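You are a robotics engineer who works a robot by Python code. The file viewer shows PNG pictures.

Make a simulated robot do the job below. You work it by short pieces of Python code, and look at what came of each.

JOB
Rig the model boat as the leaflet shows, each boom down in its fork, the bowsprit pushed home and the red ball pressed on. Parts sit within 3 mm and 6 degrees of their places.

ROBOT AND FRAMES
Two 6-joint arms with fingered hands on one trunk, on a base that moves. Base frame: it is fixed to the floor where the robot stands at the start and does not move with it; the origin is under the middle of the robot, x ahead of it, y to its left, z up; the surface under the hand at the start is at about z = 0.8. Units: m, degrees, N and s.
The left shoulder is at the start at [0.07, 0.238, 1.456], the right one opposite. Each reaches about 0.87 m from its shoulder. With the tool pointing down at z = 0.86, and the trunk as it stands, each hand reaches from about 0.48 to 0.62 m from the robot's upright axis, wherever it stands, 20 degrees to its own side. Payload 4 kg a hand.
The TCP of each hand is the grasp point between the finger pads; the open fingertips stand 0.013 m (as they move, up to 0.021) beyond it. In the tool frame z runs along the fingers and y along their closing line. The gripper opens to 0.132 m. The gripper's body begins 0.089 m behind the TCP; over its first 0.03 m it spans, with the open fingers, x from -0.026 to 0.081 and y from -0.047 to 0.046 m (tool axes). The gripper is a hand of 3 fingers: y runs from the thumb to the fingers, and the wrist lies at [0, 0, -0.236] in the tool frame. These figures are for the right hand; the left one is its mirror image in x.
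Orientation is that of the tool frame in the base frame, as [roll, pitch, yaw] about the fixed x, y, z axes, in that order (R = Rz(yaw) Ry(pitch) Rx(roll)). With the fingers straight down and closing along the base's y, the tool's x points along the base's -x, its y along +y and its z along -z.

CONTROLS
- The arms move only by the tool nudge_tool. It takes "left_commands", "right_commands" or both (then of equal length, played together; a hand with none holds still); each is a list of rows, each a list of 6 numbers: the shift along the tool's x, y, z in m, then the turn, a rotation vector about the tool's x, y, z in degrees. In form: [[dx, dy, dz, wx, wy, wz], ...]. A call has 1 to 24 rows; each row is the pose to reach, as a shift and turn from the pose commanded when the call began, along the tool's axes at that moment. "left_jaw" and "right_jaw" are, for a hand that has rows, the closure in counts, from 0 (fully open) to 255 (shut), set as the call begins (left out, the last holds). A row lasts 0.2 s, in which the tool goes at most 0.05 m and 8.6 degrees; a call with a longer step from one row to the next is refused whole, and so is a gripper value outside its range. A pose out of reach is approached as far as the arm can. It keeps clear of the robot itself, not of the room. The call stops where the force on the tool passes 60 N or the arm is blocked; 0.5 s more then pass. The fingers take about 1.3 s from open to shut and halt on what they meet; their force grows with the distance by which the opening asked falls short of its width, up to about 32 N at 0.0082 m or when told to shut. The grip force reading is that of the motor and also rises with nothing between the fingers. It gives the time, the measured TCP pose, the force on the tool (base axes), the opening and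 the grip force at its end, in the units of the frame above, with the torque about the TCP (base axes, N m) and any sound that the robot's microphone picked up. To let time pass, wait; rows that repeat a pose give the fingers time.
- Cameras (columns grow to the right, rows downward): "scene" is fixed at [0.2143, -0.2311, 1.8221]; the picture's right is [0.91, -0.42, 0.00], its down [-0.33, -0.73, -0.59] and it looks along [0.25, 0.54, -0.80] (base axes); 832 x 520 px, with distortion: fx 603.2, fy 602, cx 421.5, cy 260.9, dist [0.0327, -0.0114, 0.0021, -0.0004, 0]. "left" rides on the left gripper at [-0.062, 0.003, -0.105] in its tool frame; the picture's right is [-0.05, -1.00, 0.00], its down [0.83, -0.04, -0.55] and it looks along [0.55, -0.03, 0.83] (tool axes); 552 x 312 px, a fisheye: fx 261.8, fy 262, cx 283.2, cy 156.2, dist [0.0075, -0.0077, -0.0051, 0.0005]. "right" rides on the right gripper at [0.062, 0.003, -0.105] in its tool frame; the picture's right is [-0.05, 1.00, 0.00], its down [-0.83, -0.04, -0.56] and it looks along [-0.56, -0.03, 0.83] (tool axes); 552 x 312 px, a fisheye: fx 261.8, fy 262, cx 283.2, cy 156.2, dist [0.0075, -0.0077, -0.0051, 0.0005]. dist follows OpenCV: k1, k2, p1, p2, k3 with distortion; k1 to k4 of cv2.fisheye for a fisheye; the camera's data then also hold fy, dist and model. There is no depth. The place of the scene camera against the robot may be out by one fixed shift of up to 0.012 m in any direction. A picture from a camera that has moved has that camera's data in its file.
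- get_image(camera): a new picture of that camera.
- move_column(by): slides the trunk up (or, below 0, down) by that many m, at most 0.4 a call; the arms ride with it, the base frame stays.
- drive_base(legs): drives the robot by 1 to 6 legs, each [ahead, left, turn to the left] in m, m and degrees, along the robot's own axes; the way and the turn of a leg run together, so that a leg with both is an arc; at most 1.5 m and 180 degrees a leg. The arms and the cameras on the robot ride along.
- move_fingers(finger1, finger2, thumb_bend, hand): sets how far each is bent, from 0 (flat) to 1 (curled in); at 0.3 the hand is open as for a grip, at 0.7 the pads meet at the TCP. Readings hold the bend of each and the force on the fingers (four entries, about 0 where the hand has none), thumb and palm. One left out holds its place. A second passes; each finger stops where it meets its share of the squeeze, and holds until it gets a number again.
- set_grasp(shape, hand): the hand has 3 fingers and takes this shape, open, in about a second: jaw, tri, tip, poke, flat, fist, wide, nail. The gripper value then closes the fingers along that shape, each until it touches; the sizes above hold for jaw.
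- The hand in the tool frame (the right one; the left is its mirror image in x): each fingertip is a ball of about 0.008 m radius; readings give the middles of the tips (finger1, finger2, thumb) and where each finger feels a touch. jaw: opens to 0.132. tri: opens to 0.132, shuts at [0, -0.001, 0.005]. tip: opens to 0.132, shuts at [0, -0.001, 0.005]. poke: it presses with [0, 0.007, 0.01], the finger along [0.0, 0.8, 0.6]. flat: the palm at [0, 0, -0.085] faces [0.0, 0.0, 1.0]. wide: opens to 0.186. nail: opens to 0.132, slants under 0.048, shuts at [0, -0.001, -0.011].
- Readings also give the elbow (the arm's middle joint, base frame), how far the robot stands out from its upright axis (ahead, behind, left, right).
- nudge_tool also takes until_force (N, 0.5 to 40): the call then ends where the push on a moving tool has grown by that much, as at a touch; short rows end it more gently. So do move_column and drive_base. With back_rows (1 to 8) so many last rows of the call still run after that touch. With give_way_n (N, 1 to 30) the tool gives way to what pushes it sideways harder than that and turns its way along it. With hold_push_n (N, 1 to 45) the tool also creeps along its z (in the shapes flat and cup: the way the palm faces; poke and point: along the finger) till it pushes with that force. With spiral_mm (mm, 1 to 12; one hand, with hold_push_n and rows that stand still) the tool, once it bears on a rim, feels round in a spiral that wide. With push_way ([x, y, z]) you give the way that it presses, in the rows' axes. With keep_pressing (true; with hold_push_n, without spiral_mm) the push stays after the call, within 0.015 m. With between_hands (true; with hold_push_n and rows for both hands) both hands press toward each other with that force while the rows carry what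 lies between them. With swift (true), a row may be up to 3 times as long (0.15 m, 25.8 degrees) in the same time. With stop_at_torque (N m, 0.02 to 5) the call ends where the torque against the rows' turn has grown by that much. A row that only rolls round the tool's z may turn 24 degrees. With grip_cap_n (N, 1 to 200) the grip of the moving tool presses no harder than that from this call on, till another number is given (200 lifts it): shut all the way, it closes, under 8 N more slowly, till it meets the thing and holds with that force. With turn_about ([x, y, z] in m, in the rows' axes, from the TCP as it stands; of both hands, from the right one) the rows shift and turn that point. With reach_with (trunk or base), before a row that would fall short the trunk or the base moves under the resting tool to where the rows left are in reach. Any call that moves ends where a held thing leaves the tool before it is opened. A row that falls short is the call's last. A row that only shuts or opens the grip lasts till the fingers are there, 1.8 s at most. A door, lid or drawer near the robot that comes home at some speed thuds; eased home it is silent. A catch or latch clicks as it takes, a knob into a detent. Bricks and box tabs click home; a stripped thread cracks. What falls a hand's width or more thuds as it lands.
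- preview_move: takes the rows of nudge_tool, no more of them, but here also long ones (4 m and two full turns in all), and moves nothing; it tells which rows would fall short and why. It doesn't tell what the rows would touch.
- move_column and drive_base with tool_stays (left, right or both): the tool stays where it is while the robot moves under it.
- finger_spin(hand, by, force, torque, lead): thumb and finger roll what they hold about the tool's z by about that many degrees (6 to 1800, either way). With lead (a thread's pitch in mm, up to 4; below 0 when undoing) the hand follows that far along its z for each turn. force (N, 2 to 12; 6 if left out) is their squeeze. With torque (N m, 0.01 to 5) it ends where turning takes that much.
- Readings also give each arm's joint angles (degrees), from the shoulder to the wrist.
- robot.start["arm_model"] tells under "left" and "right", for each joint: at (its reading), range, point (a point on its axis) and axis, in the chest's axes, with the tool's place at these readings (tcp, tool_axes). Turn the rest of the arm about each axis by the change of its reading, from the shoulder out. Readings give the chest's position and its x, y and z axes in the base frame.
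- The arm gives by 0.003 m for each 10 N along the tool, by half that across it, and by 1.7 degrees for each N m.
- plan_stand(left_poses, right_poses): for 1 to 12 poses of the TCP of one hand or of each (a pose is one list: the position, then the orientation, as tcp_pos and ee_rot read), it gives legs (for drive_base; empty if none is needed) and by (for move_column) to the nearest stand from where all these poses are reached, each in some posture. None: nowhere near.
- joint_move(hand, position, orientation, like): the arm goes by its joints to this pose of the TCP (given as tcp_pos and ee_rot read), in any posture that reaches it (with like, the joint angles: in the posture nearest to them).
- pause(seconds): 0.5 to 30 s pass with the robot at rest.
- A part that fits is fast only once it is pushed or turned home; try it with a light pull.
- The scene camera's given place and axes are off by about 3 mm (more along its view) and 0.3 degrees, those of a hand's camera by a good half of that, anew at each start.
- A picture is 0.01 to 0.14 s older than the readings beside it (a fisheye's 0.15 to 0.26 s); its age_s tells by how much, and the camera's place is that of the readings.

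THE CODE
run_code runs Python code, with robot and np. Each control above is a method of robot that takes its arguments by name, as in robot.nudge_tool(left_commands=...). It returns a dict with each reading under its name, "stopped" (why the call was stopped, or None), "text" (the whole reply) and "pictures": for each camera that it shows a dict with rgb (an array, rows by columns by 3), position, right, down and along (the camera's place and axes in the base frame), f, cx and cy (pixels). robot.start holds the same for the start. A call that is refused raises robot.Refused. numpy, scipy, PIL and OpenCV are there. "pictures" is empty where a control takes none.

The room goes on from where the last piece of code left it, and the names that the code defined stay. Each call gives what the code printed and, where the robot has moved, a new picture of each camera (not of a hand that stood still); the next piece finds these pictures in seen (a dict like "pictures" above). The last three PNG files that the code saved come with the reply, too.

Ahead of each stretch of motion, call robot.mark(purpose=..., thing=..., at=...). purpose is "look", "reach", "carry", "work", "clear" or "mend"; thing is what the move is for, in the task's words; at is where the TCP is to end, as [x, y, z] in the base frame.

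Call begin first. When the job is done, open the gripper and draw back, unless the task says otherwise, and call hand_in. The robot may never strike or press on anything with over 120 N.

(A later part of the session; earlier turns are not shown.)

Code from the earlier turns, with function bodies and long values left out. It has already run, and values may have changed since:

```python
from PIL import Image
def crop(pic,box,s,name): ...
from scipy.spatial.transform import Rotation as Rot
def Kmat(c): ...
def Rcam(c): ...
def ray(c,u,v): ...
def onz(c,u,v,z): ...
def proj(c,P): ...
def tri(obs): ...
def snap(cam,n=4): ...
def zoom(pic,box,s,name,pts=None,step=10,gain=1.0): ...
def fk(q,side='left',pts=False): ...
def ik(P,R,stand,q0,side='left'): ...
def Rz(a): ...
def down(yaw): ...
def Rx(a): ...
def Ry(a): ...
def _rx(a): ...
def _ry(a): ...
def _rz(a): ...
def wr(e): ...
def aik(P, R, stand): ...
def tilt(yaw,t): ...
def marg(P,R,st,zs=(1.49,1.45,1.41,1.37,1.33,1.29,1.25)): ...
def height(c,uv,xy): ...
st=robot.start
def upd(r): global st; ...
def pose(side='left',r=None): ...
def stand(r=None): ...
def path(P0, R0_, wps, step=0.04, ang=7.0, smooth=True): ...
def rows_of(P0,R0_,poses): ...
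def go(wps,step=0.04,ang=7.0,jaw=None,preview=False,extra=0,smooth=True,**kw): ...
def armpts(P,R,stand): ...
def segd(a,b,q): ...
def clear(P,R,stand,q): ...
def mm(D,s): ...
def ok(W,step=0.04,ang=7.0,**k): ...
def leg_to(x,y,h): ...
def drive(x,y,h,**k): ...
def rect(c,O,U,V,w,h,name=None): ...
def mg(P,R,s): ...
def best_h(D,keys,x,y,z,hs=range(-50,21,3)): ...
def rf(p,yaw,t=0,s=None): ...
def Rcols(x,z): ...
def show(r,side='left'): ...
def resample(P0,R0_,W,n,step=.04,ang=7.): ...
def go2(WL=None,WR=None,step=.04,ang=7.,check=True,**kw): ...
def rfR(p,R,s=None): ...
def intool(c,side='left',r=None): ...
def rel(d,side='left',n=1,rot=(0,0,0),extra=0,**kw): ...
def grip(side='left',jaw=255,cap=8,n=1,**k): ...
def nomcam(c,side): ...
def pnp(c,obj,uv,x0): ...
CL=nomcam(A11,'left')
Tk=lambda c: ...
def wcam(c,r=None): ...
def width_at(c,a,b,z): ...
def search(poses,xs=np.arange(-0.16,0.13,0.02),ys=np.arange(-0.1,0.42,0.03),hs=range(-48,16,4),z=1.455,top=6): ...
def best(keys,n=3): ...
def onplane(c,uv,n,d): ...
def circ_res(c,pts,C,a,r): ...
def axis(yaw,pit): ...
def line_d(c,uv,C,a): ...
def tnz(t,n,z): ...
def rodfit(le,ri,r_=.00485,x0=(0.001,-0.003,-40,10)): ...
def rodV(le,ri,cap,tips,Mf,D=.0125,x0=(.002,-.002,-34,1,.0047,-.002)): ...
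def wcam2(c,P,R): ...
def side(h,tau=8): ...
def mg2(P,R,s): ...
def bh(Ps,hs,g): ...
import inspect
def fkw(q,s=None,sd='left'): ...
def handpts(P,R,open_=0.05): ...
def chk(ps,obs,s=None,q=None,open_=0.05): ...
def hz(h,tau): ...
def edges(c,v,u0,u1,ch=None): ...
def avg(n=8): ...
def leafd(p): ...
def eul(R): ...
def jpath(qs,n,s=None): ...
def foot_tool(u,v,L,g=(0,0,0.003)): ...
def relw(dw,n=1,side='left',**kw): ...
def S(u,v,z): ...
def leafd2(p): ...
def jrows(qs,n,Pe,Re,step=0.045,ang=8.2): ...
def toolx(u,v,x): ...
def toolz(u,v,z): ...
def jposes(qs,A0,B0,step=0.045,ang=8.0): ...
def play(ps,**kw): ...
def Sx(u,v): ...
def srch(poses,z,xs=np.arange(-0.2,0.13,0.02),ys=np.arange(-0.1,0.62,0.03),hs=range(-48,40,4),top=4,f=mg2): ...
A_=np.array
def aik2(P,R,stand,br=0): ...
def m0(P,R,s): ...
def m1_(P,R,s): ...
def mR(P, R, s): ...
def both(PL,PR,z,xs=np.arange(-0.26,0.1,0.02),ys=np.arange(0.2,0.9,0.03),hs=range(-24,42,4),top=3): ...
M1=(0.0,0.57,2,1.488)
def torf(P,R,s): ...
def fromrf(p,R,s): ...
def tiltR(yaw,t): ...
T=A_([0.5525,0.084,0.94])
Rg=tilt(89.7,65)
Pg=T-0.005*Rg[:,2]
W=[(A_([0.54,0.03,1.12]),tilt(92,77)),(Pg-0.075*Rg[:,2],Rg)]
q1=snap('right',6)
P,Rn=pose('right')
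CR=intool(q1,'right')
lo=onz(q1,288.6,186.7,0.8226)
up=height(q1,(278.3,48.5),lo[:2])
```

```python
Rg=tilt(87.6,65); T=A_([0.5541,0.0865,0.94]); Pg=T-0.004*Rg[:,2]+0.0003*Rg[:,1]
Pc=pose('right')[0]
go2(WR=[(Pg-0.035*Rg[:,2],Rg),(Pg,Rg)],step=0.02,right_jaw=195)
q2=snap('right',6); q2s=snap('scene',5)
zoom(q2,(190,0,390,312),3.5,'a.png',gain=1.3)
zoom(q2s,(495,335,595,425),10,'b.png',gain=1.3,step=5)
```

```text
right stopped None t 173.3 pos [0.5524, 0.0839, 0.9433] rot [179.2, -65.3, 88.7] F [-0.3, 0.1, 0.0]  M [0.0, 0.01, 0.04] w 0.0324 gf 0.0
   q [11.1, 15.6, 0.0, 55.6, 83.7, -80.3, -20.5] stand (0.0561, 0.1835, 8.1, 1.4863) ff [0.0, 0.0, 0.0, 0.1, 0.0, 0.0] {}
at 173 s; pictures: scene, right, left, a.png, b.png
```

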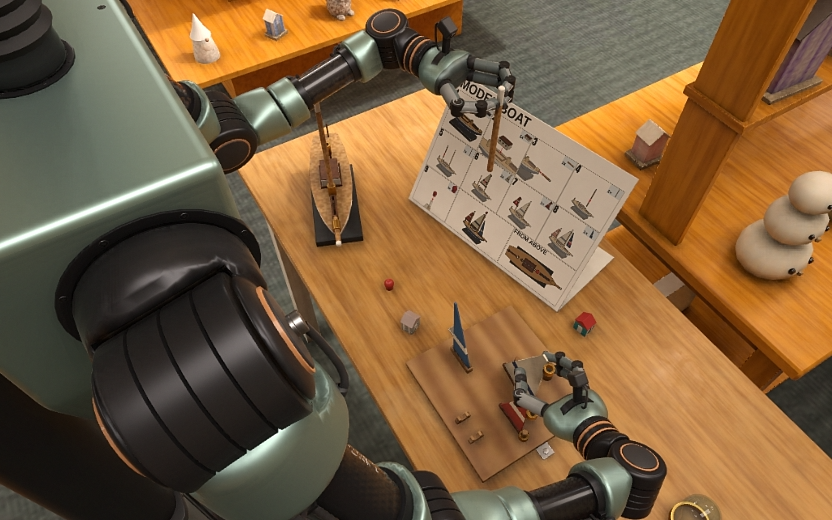

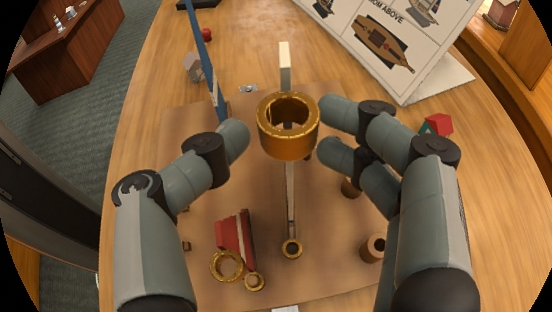

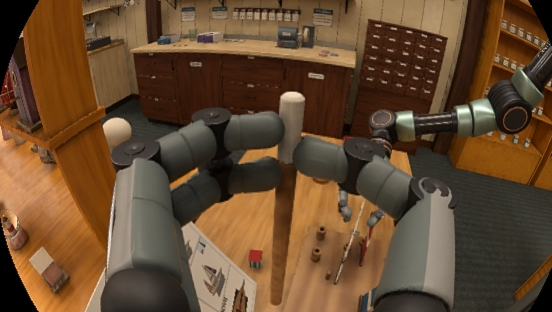

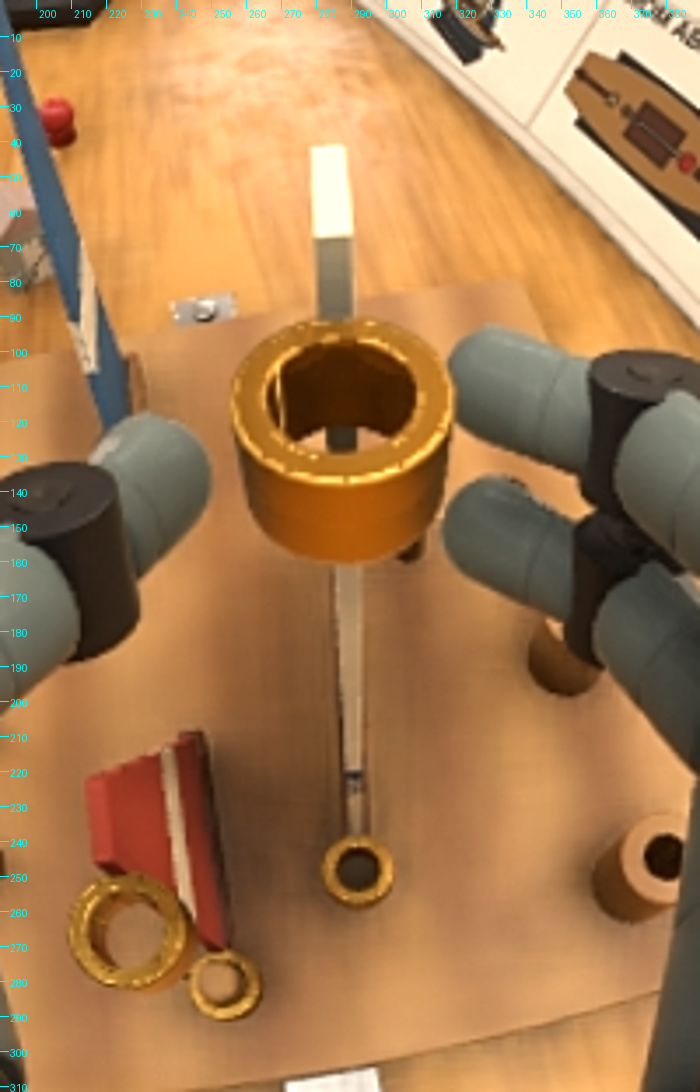

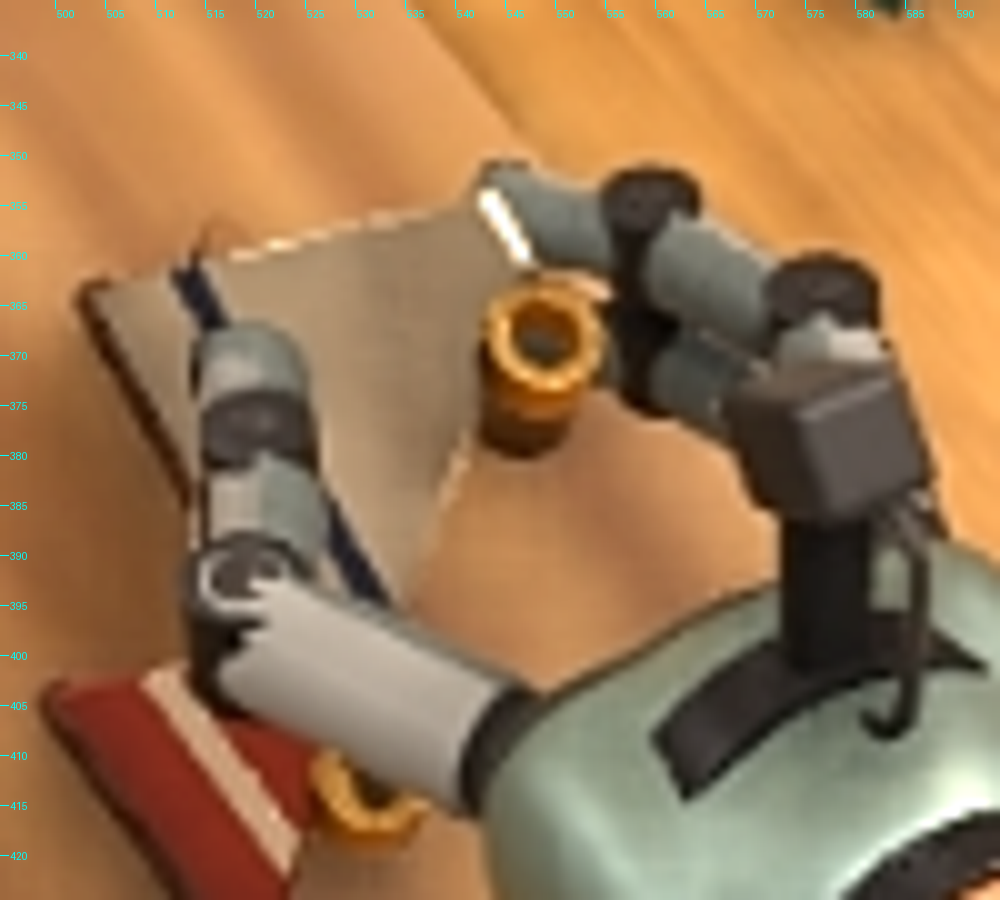

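```python
P,Rn=pose('right')
u_,e=tri([(q1,278.3,48.5),(q2,287.6,113)]); print(u_,e,Rn.T@(u_-P))
l_,e=tri([(q1,288.6,186.7),(q2,291.8,247.7)]); print(l_,e,Rn.T@(l_-P))
rel([0,0.0022,0],'right')
grip('right',255,10)
q3=snap('right',6)
zoom(q3,(190,0,390,312),3.5,'a.png',gain=1.3)
```

```text
[0.5536 0.0554 0.9951] [array([ 0.8, -0.2]), array([-1.7,  0.5])] [ 0.0352  0.0025 -0.0474]
[0.5531 0.0581 0.8278] [array([ 0.2, -0. ]), array([-0.3,  0. ])] [-0.1157  0.0009  0.0248]
right stopped None t 173.8 pos [0.5542, 0.0817, 0.9432] rot [179.3, -65.3, 88.5] F [-0.6, 0.0, -0.7]  M [-0.02, -0.01, 0.0] w 0.0324 gf 0.1
   q [11.6, 15.6, 0.0, 54.9, 83.7, -80.4, -20.7] stand (0.0561, 0.1835, 8.1, 1.4863) ff [0.1, 0.1, 0.0, 0.1, 0.0, 0.0] {}
right stopped None t 175.7 pos [0.5543, 0.0819, 0.9433] rot [179.2, -65.4, 88.7] F [-0.2, 0.0, 0.8] [0.18, 0.0, 0.02] M [-0.02, -0.02, -0.04] w 0.0 gf 10.3
   q [11.5, 15.6, 0.0, 55.0, 83.6, -80.4, -20.7] stand (0.0561, 0.1835, 8.1, 1.4863) ff [2.5, 3.3, 0.0, 0.1, 5.8, 0.0] {'right_touch': [[0.0124, 0.0015, 0.0048], [-0.0117, 0.0011, 0.0053], [0.0001, -0.0016, 0.0043]]}
   tips [[0.0117, 0.0083, 0.0051], [-0.012, 0.0064, 0.0038], [-0.0003, -0.0083, 0.0039]]
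at 176 s; pictures: scene, right, left, a.png
```

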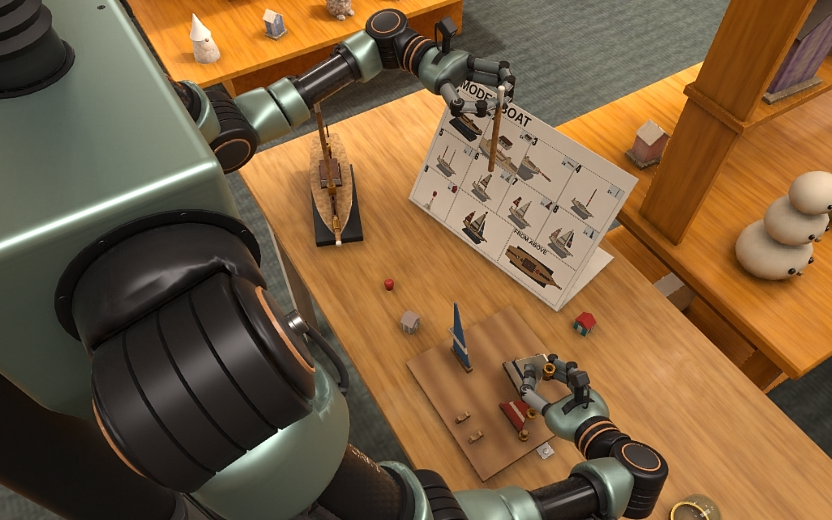

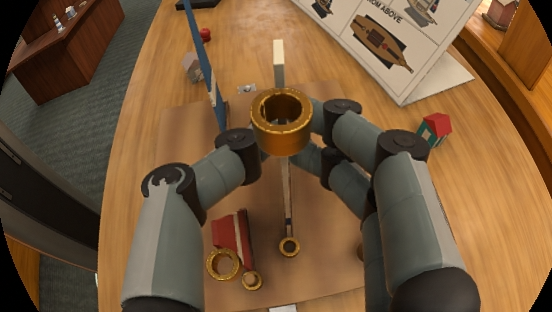

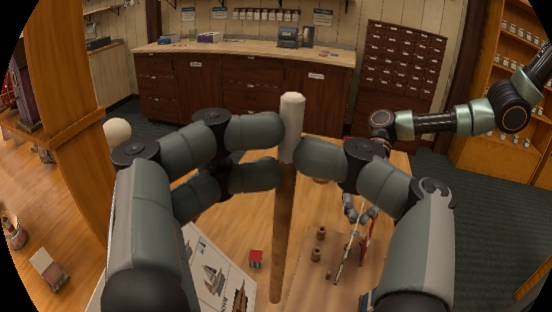

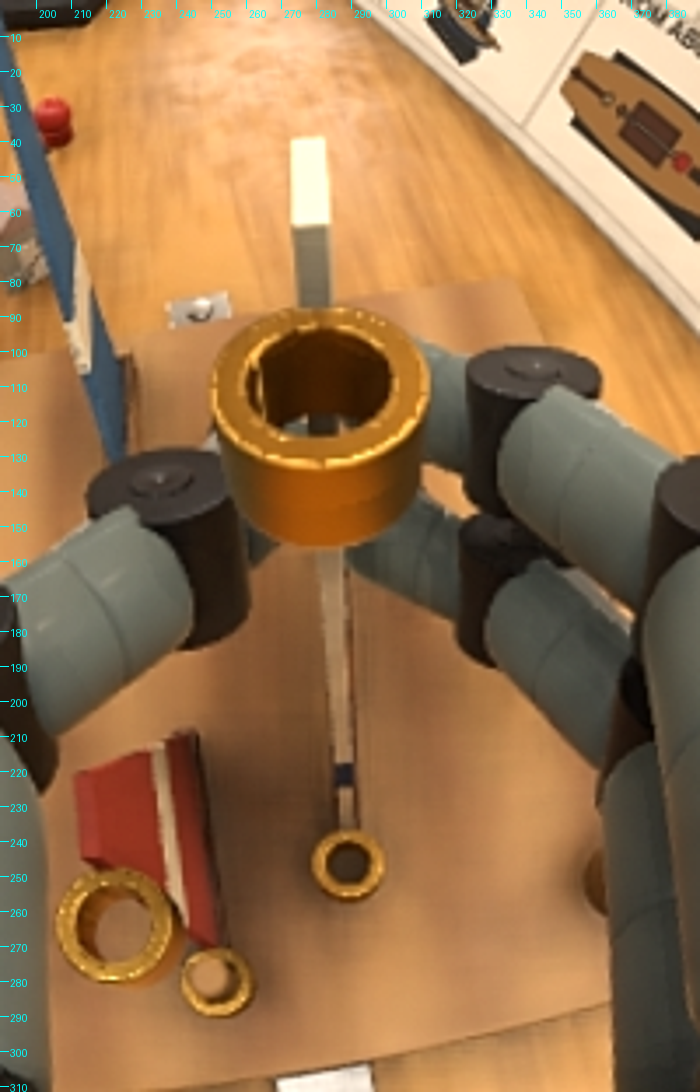

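```python
P,Rn=pose('right'); s=stand()
print(round(mR(A_([P[0]-0.02,P[1]-0.01,1.295]),Rn,s)))
robot.mark(purpose='carry',thing='white main sail',at=[0.405,0.652,1.29])
ps=[(P+d,Rn) for d in A_([[0,0,0.008],[0,0,0.024],[0,0,0.05],[0,0,0.09],[-0.002,0,0.135],[-0.005,-0.002,0.18],[-0.009,-0.004,0.225],[-0.014,-0.006,0.27],[-0.018,-0.008,0.31],[-0.02,-0.01,0.338],[-0.02,-0.01,0.352]])]
def playR(ps,**kw):
    rows=rows_of(*pose('right'),ps); pv=robot.preview_move(right_commands=rows)['text']
    if 'every row' not in pv: print('NOT MOVED',pv); return None
    r=upd(robot.nudge_tool(right_commands=rows,**kw)); show(r,'right'); return r
playR(ps)
q4=snap('right',6); p2=wcam(snap('left',5))
a=np.hstack([c['rgb'][20:280,240:330] for c in (q3,q4)])
Image.fromarray(np.clip(a*1.3,0,255).astype(np.uint8)).resize((180*4,260*4),Image.BICUBIC).save('a.png')
```

```text
30
right stopped None t 178.6 pos [0.5353, 0.0719, 1.299] rot [179.3, -65.2, 88.5] F [0.4, 0.5, -0.2]  M [-0.01, 0.02, -0.01] w 0.0003 gf 9.7
   q [9.8, 45.6, 0.0, 116.3, 105.4, -77.0, 38.1] stand (0.0561, 0.1835, 8.1, 1.4863) ff [4.2, 4.4, 0.0, 0.0, 8.7, 0.0] {'right_touch': [[0.0122, 0.0019, 0.0042], [-0.0107, 0.0018, 0.0054], [-0.0005, -0.001, 0.0035]]}
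at 179 s; pictures: scene, right, left, a.png
```

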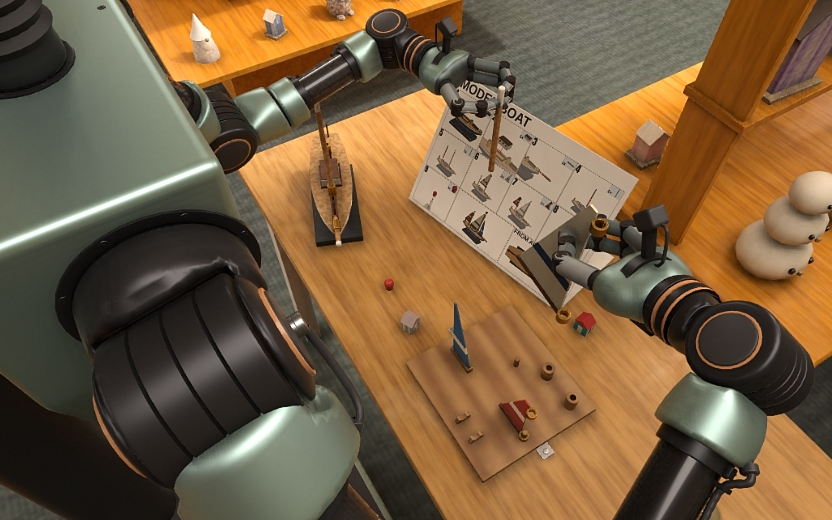

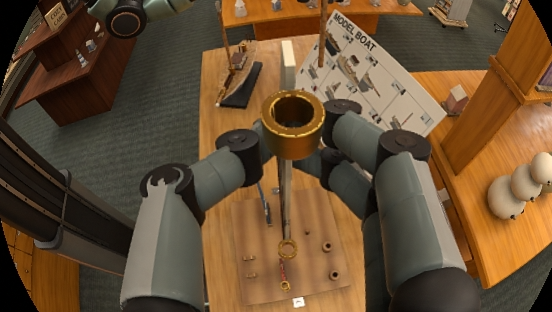

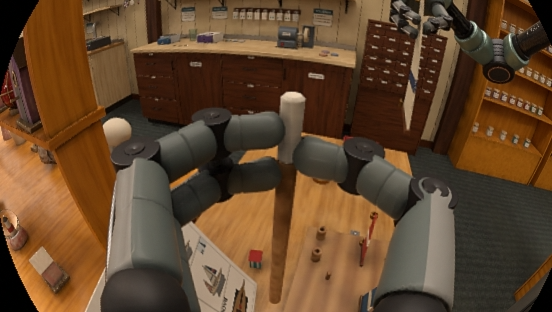

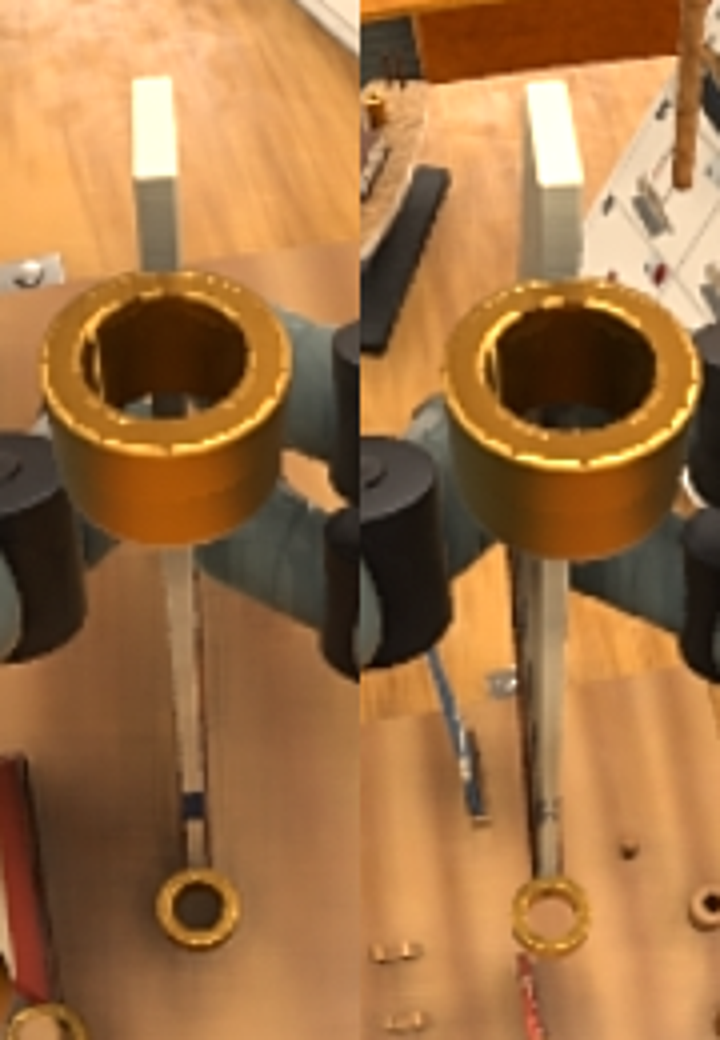

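```python
print(st['left_elbow'],st['stands out'])
robot.mark(purpose='carry',thing='short mast',at=[0.434,0.746,1.03])
drive(*M1[:3]); show(st,'right')
q5=snap('right',6); p3=wcam(snap('left',6))
a=np.hstack([c['rgb'][20:280,240:330] for c in (q3,q4,q5)])
Image.fromarray(np.clip(a*1.3,0,255).astype(np.uint8)).resize((270*4,260*4),Image.BICUBIC).save('a.png')
```

```text
[0.2141, 0.5212, 1.202] [0.627, 0.26, 0.376, 0.544]
leg [-0.022  0.39  -6.1  ]
left stopped None t 180.9 pos [0.5773, 0.7099, 1.2396] rot [-0.2, 89.8, -73.9] F [-0.3, 0.2, -0.6]  M [0.0, -0.01, -0.02] w 0.0042 gf 9.1
   q [19.1, 13.7, 0.0, 83.3, 100.5, -77.4, 12.6] stand (0.0014, 0.5878, 1.7, 1.4854) ff [3.8, 3.4, 0.0, 0.1, 7.3, 0.1] {'left_touch': [[-0.0112, 0.0034, -0.0094], [0.012, 0.0029, -0.0097], [0.0001, -0.0062, -0.0103]]}
right stopped None t 180.9 pos [0.4666, 0.4301, 1.2992] rot [179.1, -65.0, 82.6] F [-0.6, 1.0, -0.1]  M [0.0, 0.01, -0.01] w 0.0003 gf 10.1
   q [9.8, 45.6, 0.0, 116.2, 105.5, -77.0, 37.9] stand (0.0014, 0.5878, 1.7, 1.4854) ff [4.1, 4.4, 0.1, 0.1, 8.5, 0.0] {'right_touch': [[0.0124, 0.0021, 0.0041], [-0.011, 0.0027, 0.0049], [-0.0007, -0.0011, 0.0039]]}
at 181 s; pictures: scene, right, left, a.png
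```

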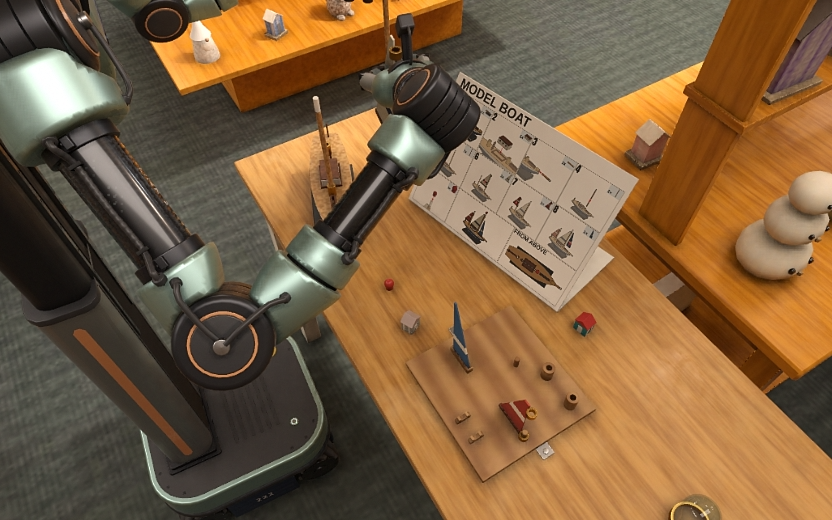

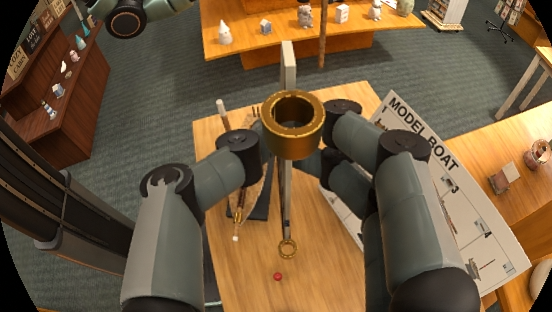

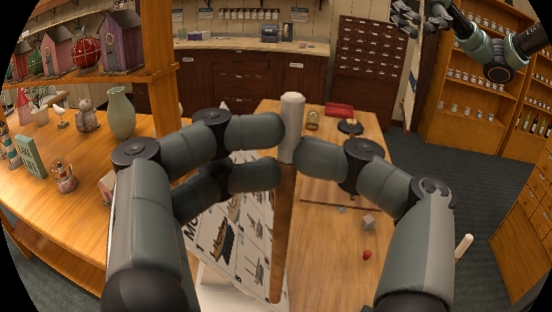

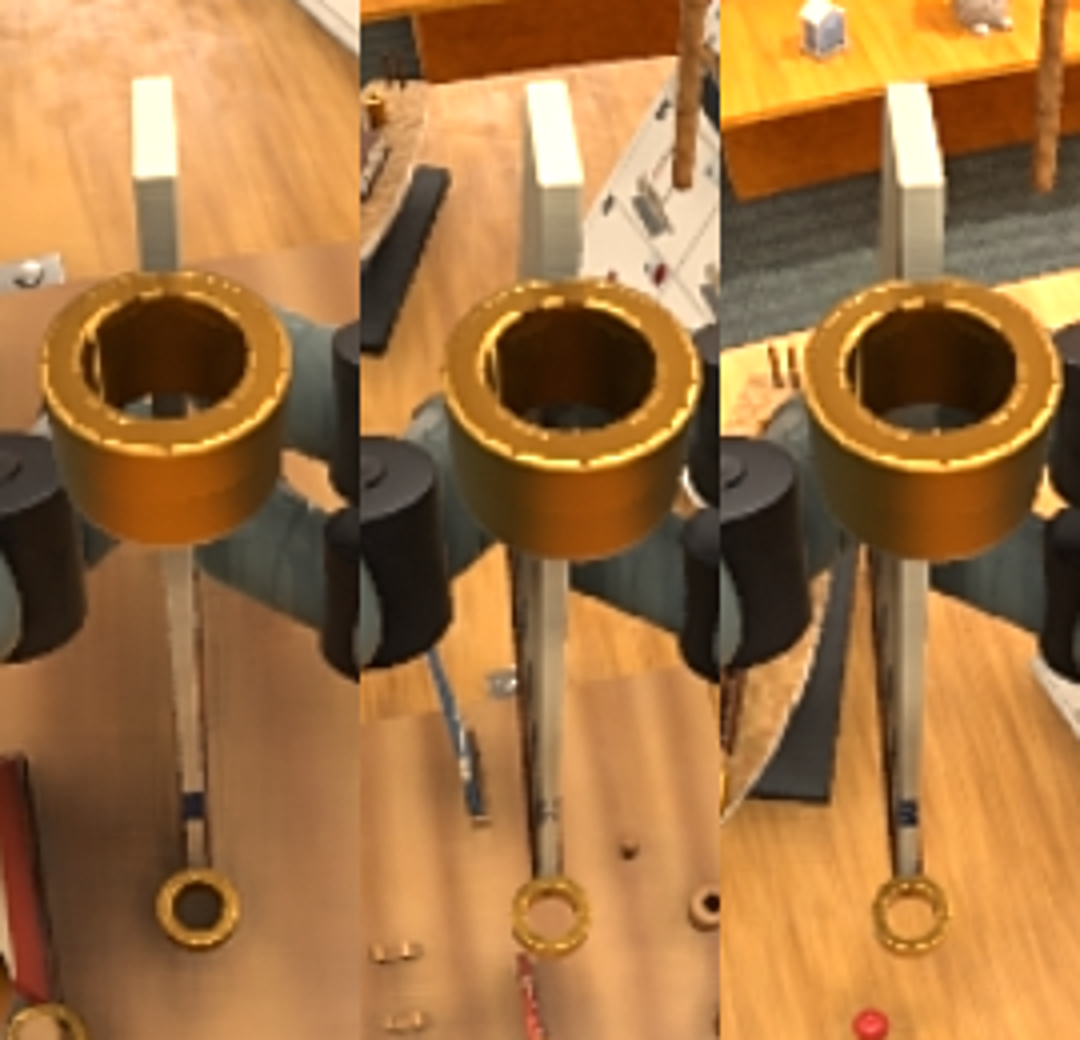

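```python
p3=wcam(snap('left',6)); zoom(p3,(245,250,315,312),12,'a.png',gain=1.3,step=5)
FM=A_([0.144,-0.0005,-0.006]); Re=side(-66,0.8); SZ=A_([0.429,0.751,0.911])
Pe=SZ+[0,0,0.035]-Re@FM; P,Rn=pose()
go2([((P+Pe)/2+[-0.015,0.01,0.02],side(-70,0.4)),(Pe,Re)],step=0.035)
p4=wcam(snap('left',8)); q6=snap('right',6)
zoom(p4,(225,215,335,312),9,'b.png',gain=1.3,step=5)
```

```text
left stopped None t 182.9 pos [0.4317, 0.7407, 1.0904] rot [-167.2, 89.1, 126.5] F [-0.2, -0.7, 0.5]  M [0.03, 0.01, -0.02] w 0.0039 gf 8.9
   q [-11.8, 20.5, 0.0, 90.2, 114.2, -68.3, -12.0] stand (0.0015, 0.5876, 1.7, 1.4867) ff [3.5, 3.2, 0.0, 0.0, 6.7, 0.0] {'left_touch': [[-0.0107, 0.0024, -0.0102], [0.0116, 0.0028, -0.0102], [0.0, -0.0063, -0.0107]]}
at 183 s; pictures: scene, right, left, a.png, b.png
```

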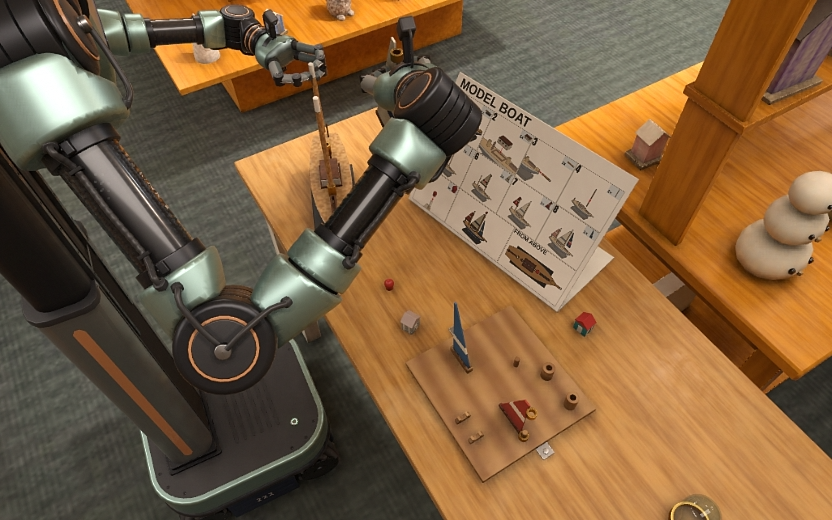

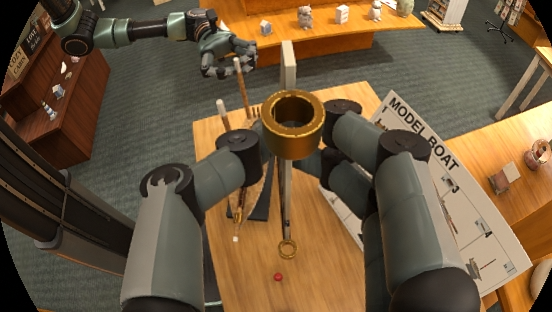

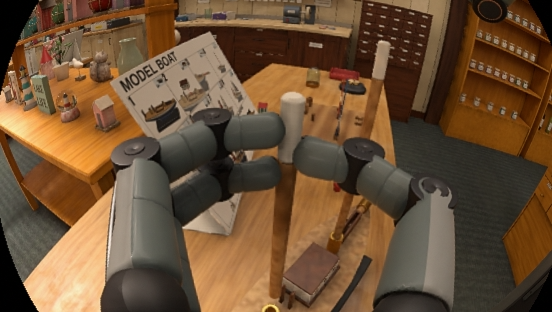

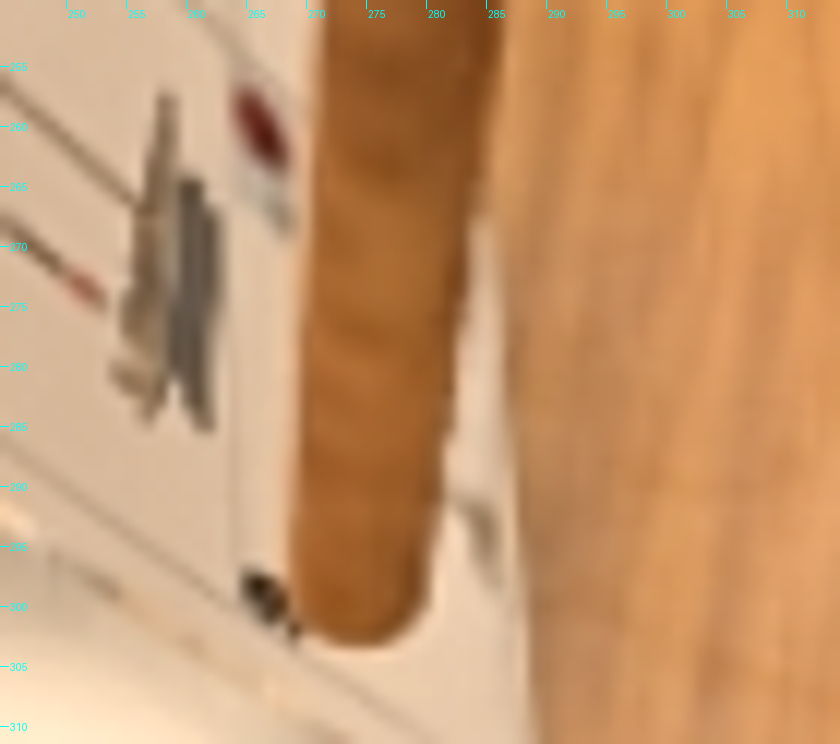

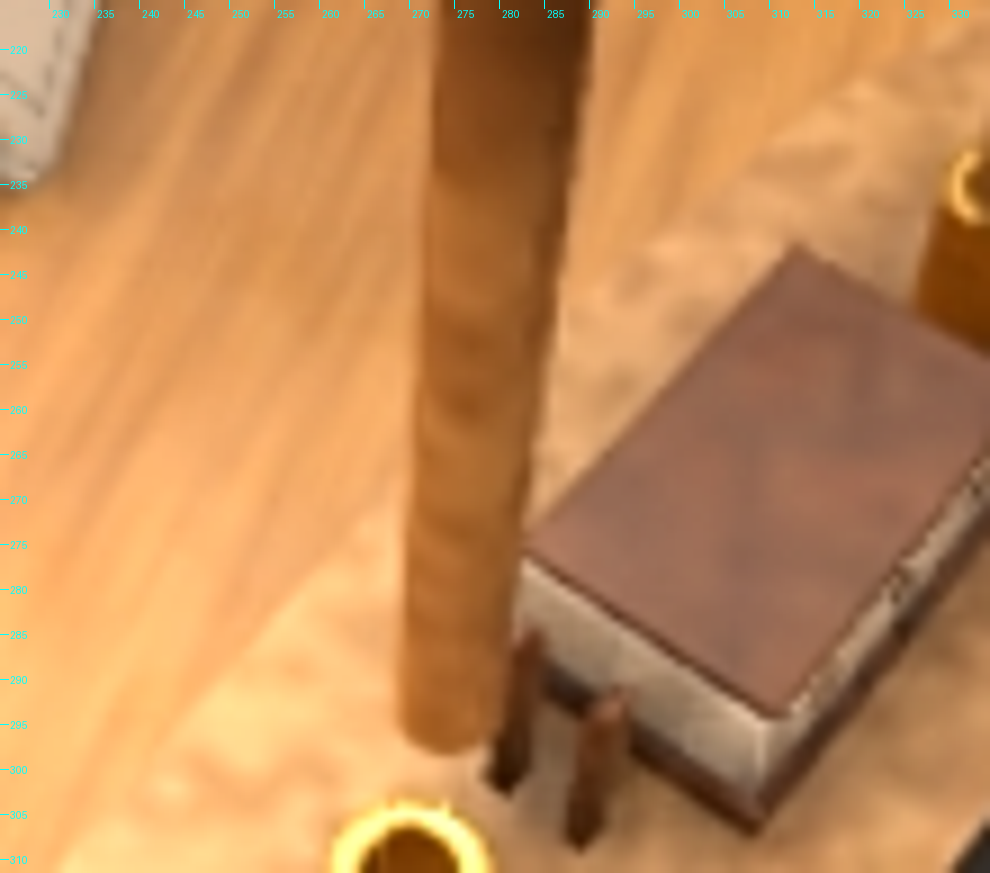

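```python
P,Rn=pose()
for z in (0.905,0.911,0.917): print(z,onz(p4,270.3,311.3,z).round(4),round(width_at(p4,(261.5,311),(279.3,311.5),z)*1e3,2))
g=A_([0,-0.0017,-0.009]); ft=foot_tool(274.2,293.6,0.144,g); m=(ft-g)/0.144; print(ft.round(4),(P+Rn@ft).round(4),(Rn@m).round(3))
print('main socket',onz(p4,336.5,235.5,0.911),'main top',height(p4,(383.7,43),onz(p4,336.5,235.5,0.911)[:2]))
sock=onz(p4,270.3,311.3,0.911)
mw=Rn@m; axs=np.cross(mw,[0,0,-1]); dR=Rot.from_rotvec(axs*0.7); print(dR.as_rotvec(degrees=True))
R1=dR.as_matrix()@Rn; P1_=sock+[0,0,0.010]-R1@ft; print(P1_-P)
go2([(P1_,R1)],step=0.008,ang=1.0)
p5=wcam(snap('left',8)); zoom(p5,(245,260,305,312),16,'b.png',gain=1.3,step=5)
```

```text
0.905 [0.4317 0.7464 0.905 ] 17.12
0.911 [0.4308 0.7486 0.911 ] 16.71
0.917 [0.4299 0.7508 0.917 ] 16.29
[ 0.1438  0.0003 -0.0027] [0.4296 0.7451 0.9466] [ 0.021 -0.022 -1.   ]
main socket [0.4004 0.63   0.911 ] main top [0.4009 0.63   1.129 ]
[0.8818 0.8499 0.    ]
[ 0.0034  0.0013 -0.0257]
left stopped None t 184.1 pos [0.436, 0.7419, 1.0667] rot [-165.6, 88.2, 128.3] F [-0.2, -0.3, 0.7]  M [0.0, -0.04, -0.02] w 0.0039 gf 9.2
   q [-9.9, 18.8, 0.0, 85.0, 112.8, -69.7, -14.6] stand (0.0015, 0.5876, 1.7, 1.4867) ff [3.4, 3.2, 0.0, 0.1, 6.7, 0.0] {'left_touch': [[-0.0112, 0.0022, -0.0103], [0.0126, 0.0038, -0.0088], [-0.0001, -0.0054, -0.0104]]}
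at 184 s; pictures: scene, left, b.png
```

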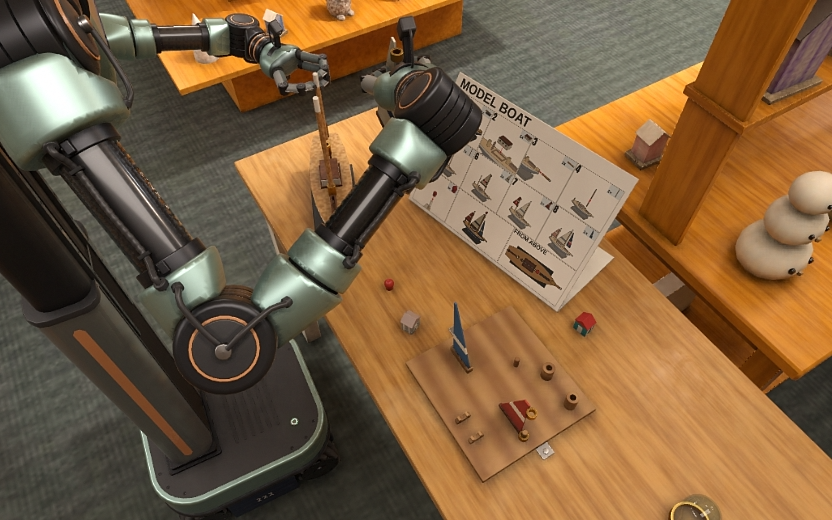

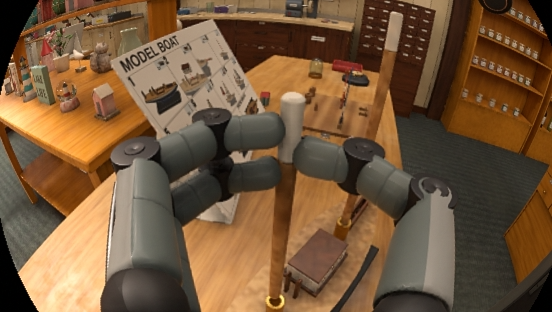

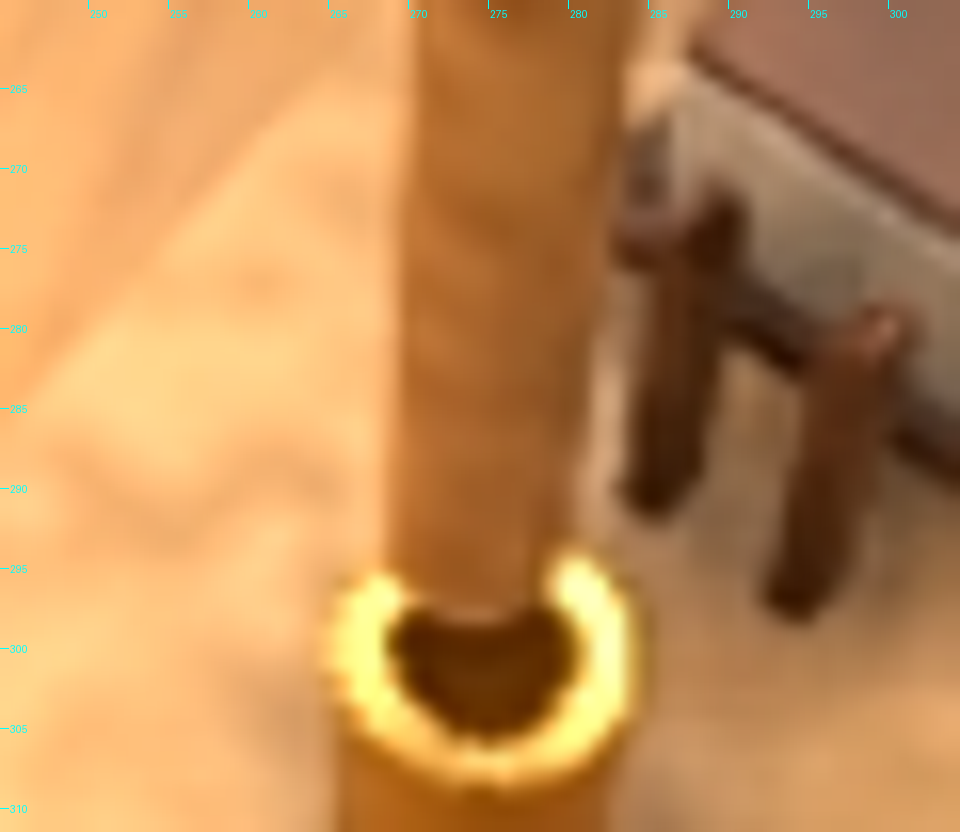

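```python
P,Rn=pose()
relw(A_([0,0,-0.0075])-0.0006*Rn[:,1]-0.001*Rn[:,2],n=3,until_force=2.2)
p6=wcam(snap('left',8)); zoom(p6,(245,260,305,312),16,'b.png',gain=1.3,step=5)
```

```text
left stopped None t 185.1 pos [0.4344, 0.7413, 1.0592] rot [-165.3, 88.1, 128.8] F [0.4, 0.1, -0.3]  M [0.0, 0.02, 0.01] w 0.0038 gf 9.1
   q [-9.7, 18.4, 0.0, 83.4, 112.8, -70.2, -15.9] stand (0.0015, 0.5876, 1.7, 1.4867) ff [3.4, 3.6, 0.0, 0.0, 7.2, 0.1] {'left_touch': [[-0.0107, 0.0024, -0.0104], [0.0111, 0.0033, -0.0098], [-0.0003, -0.006, -0.01]]}
at 185 s; pictures: scene, left, b.png
```

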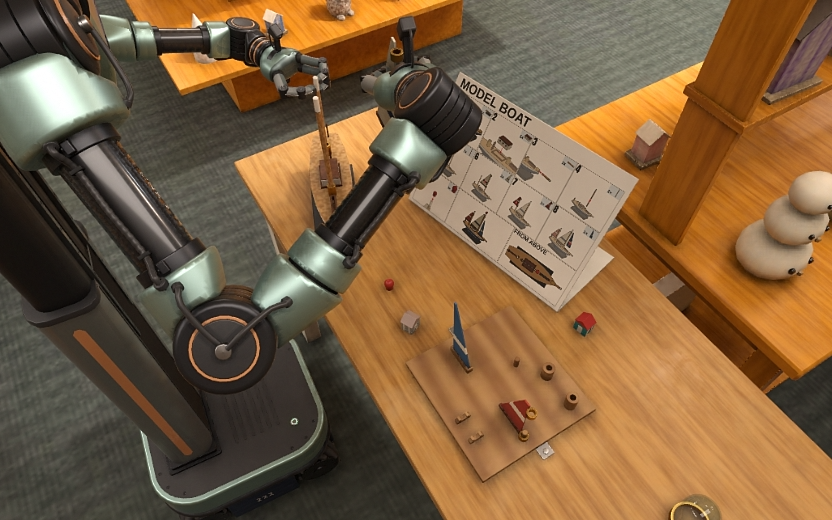

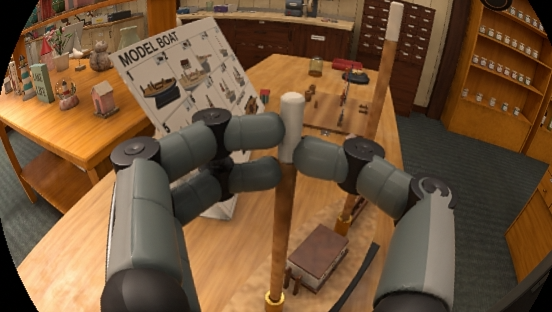

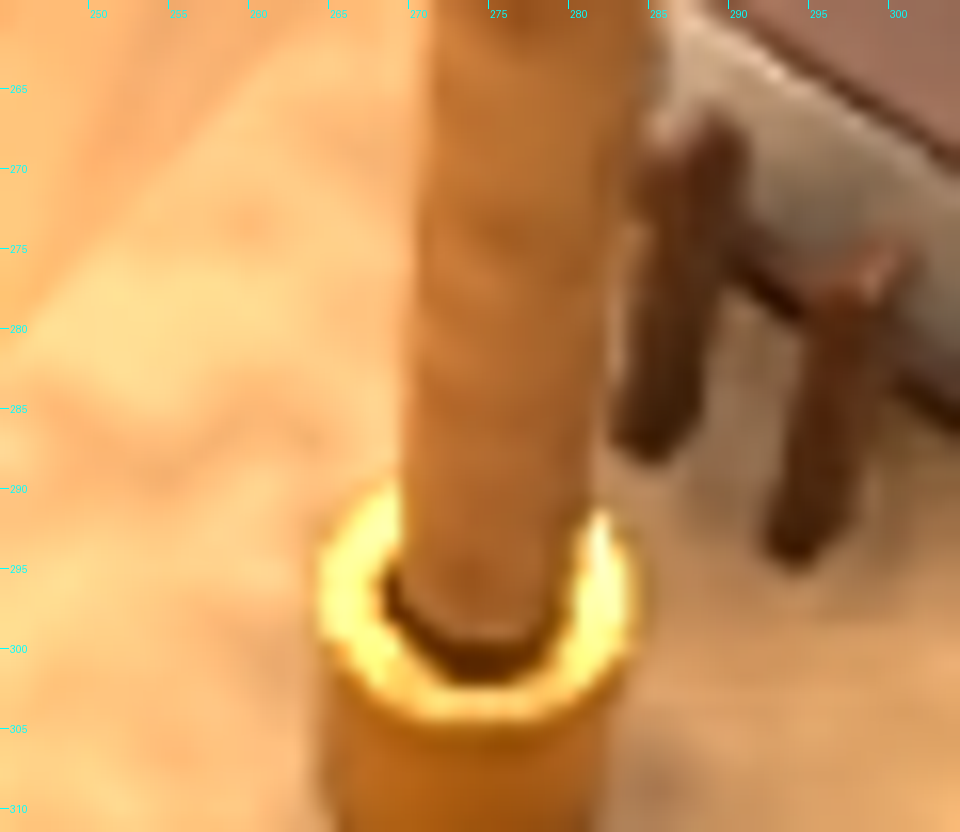

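```python
P,Rn=pose()
ps=[(P+A_([0,0,-z])+0.0006*Rn[:,1],Rn) for z in (0.001,0.002,0.003,0.004,0.005,0.006,0.007,0.008,0.009,0.0105,0.012)]
r=upd(robot.nudge_tool(left_commands=rows_of(P,Rn,ps),until_force=2.2)); show(r)
p7=wcam(snap('left',8)); zoom(p7,(245,260,305,312),16,'b.png',gain=1.3,step=5)
```

```text
left stopped stopped in row 8 (left hand): the force on the tool changed by as much as was asked; the commanded pose now lies on the row's line, as far along as the tool got t 187.1 pos [0.4362, 0.7427, 1.0546] rot [-165.9, 88.1, 128.3] F [0.0, -0.9, 1.5]  M [-0.02, 0.01, -0.01] w 0.0038 gf 9.4
   q [-9.0, 18.1, 0.0, 81.7, 112.8, -70.8, -16.9] stand (0.0015, 0.5876, 1.7, 1.4867) ff [3.5, 3.6, 0.0, 0.1, 7.2, 0.0] {'left_touch': [[-0.0127, 0.0025, -0.0099], [0.0121, 0.0028, -0.0094], [-0.0001, -0.0067, -0.0096]]}
at 187 s; pictures: scene, left, b.png
```

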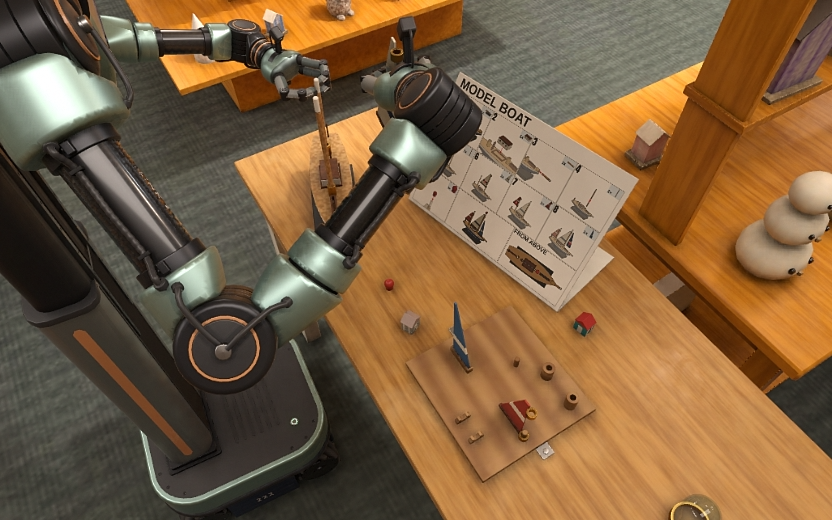

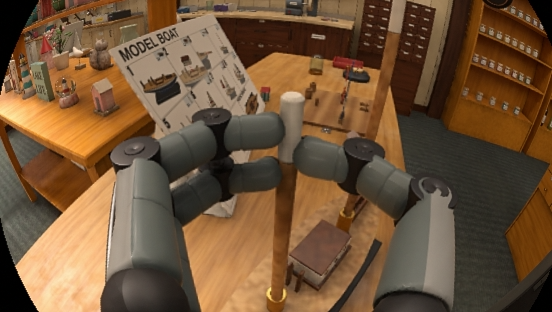

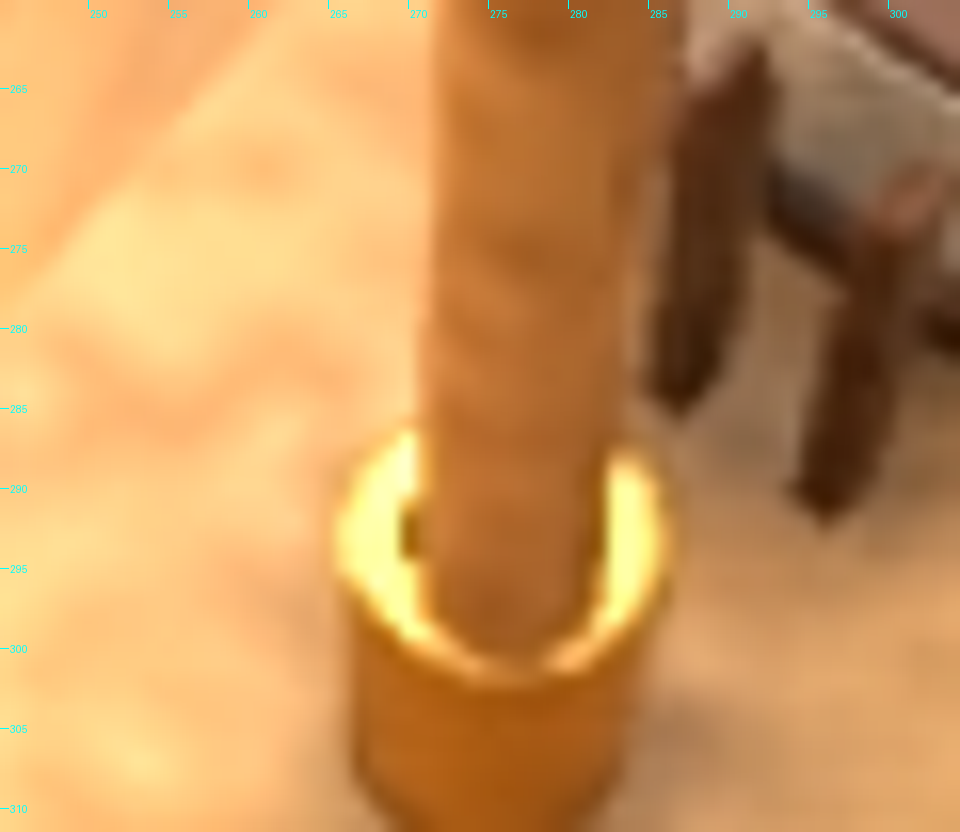

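```python
P,Rn=pose(); fw=A_([Rn[0,2],Rn[1,2],0])
ps=[(P+A_([0,0,0.0025]),Rn),(P+A_([0,0,0.0028])+0.003*fw+0.0003*Rn[:,1],Rn)]
r=upd(robot.nudge_tool(left_commands=rows_of(P,Rn,ps))); show(r)
p8=wcam(snap('left',8)); zoom(p8,(245,260,305,312),16,'b.png',gain=1.3,step=5)
```

```text
left stopped None t 187.8 pos [0.4369, 0.7406, 1.0566] rot [-166.4, 88.1, 127.6] F [0.9, 0.5, -0.3]  M [0.0, -0.02, 0.01] w 0.0038 gf 9.4
   q [-8.9, 18.0, 0.0, 82.1, 112.4, -70.6, -16.3] stand (0.0015, 0.5876, 1.7, 1.4867) ff [3.5, 3.8, 0.0, 0.0, 7.2, 0.0] {'left_touch': [[-0.0111, 0.0023, -0.0097], [0.013, 0.0034, -0.0103], [0.0001, -0.0066, -0.0105]]}
at 188 s; pictures: scene, b.png
```

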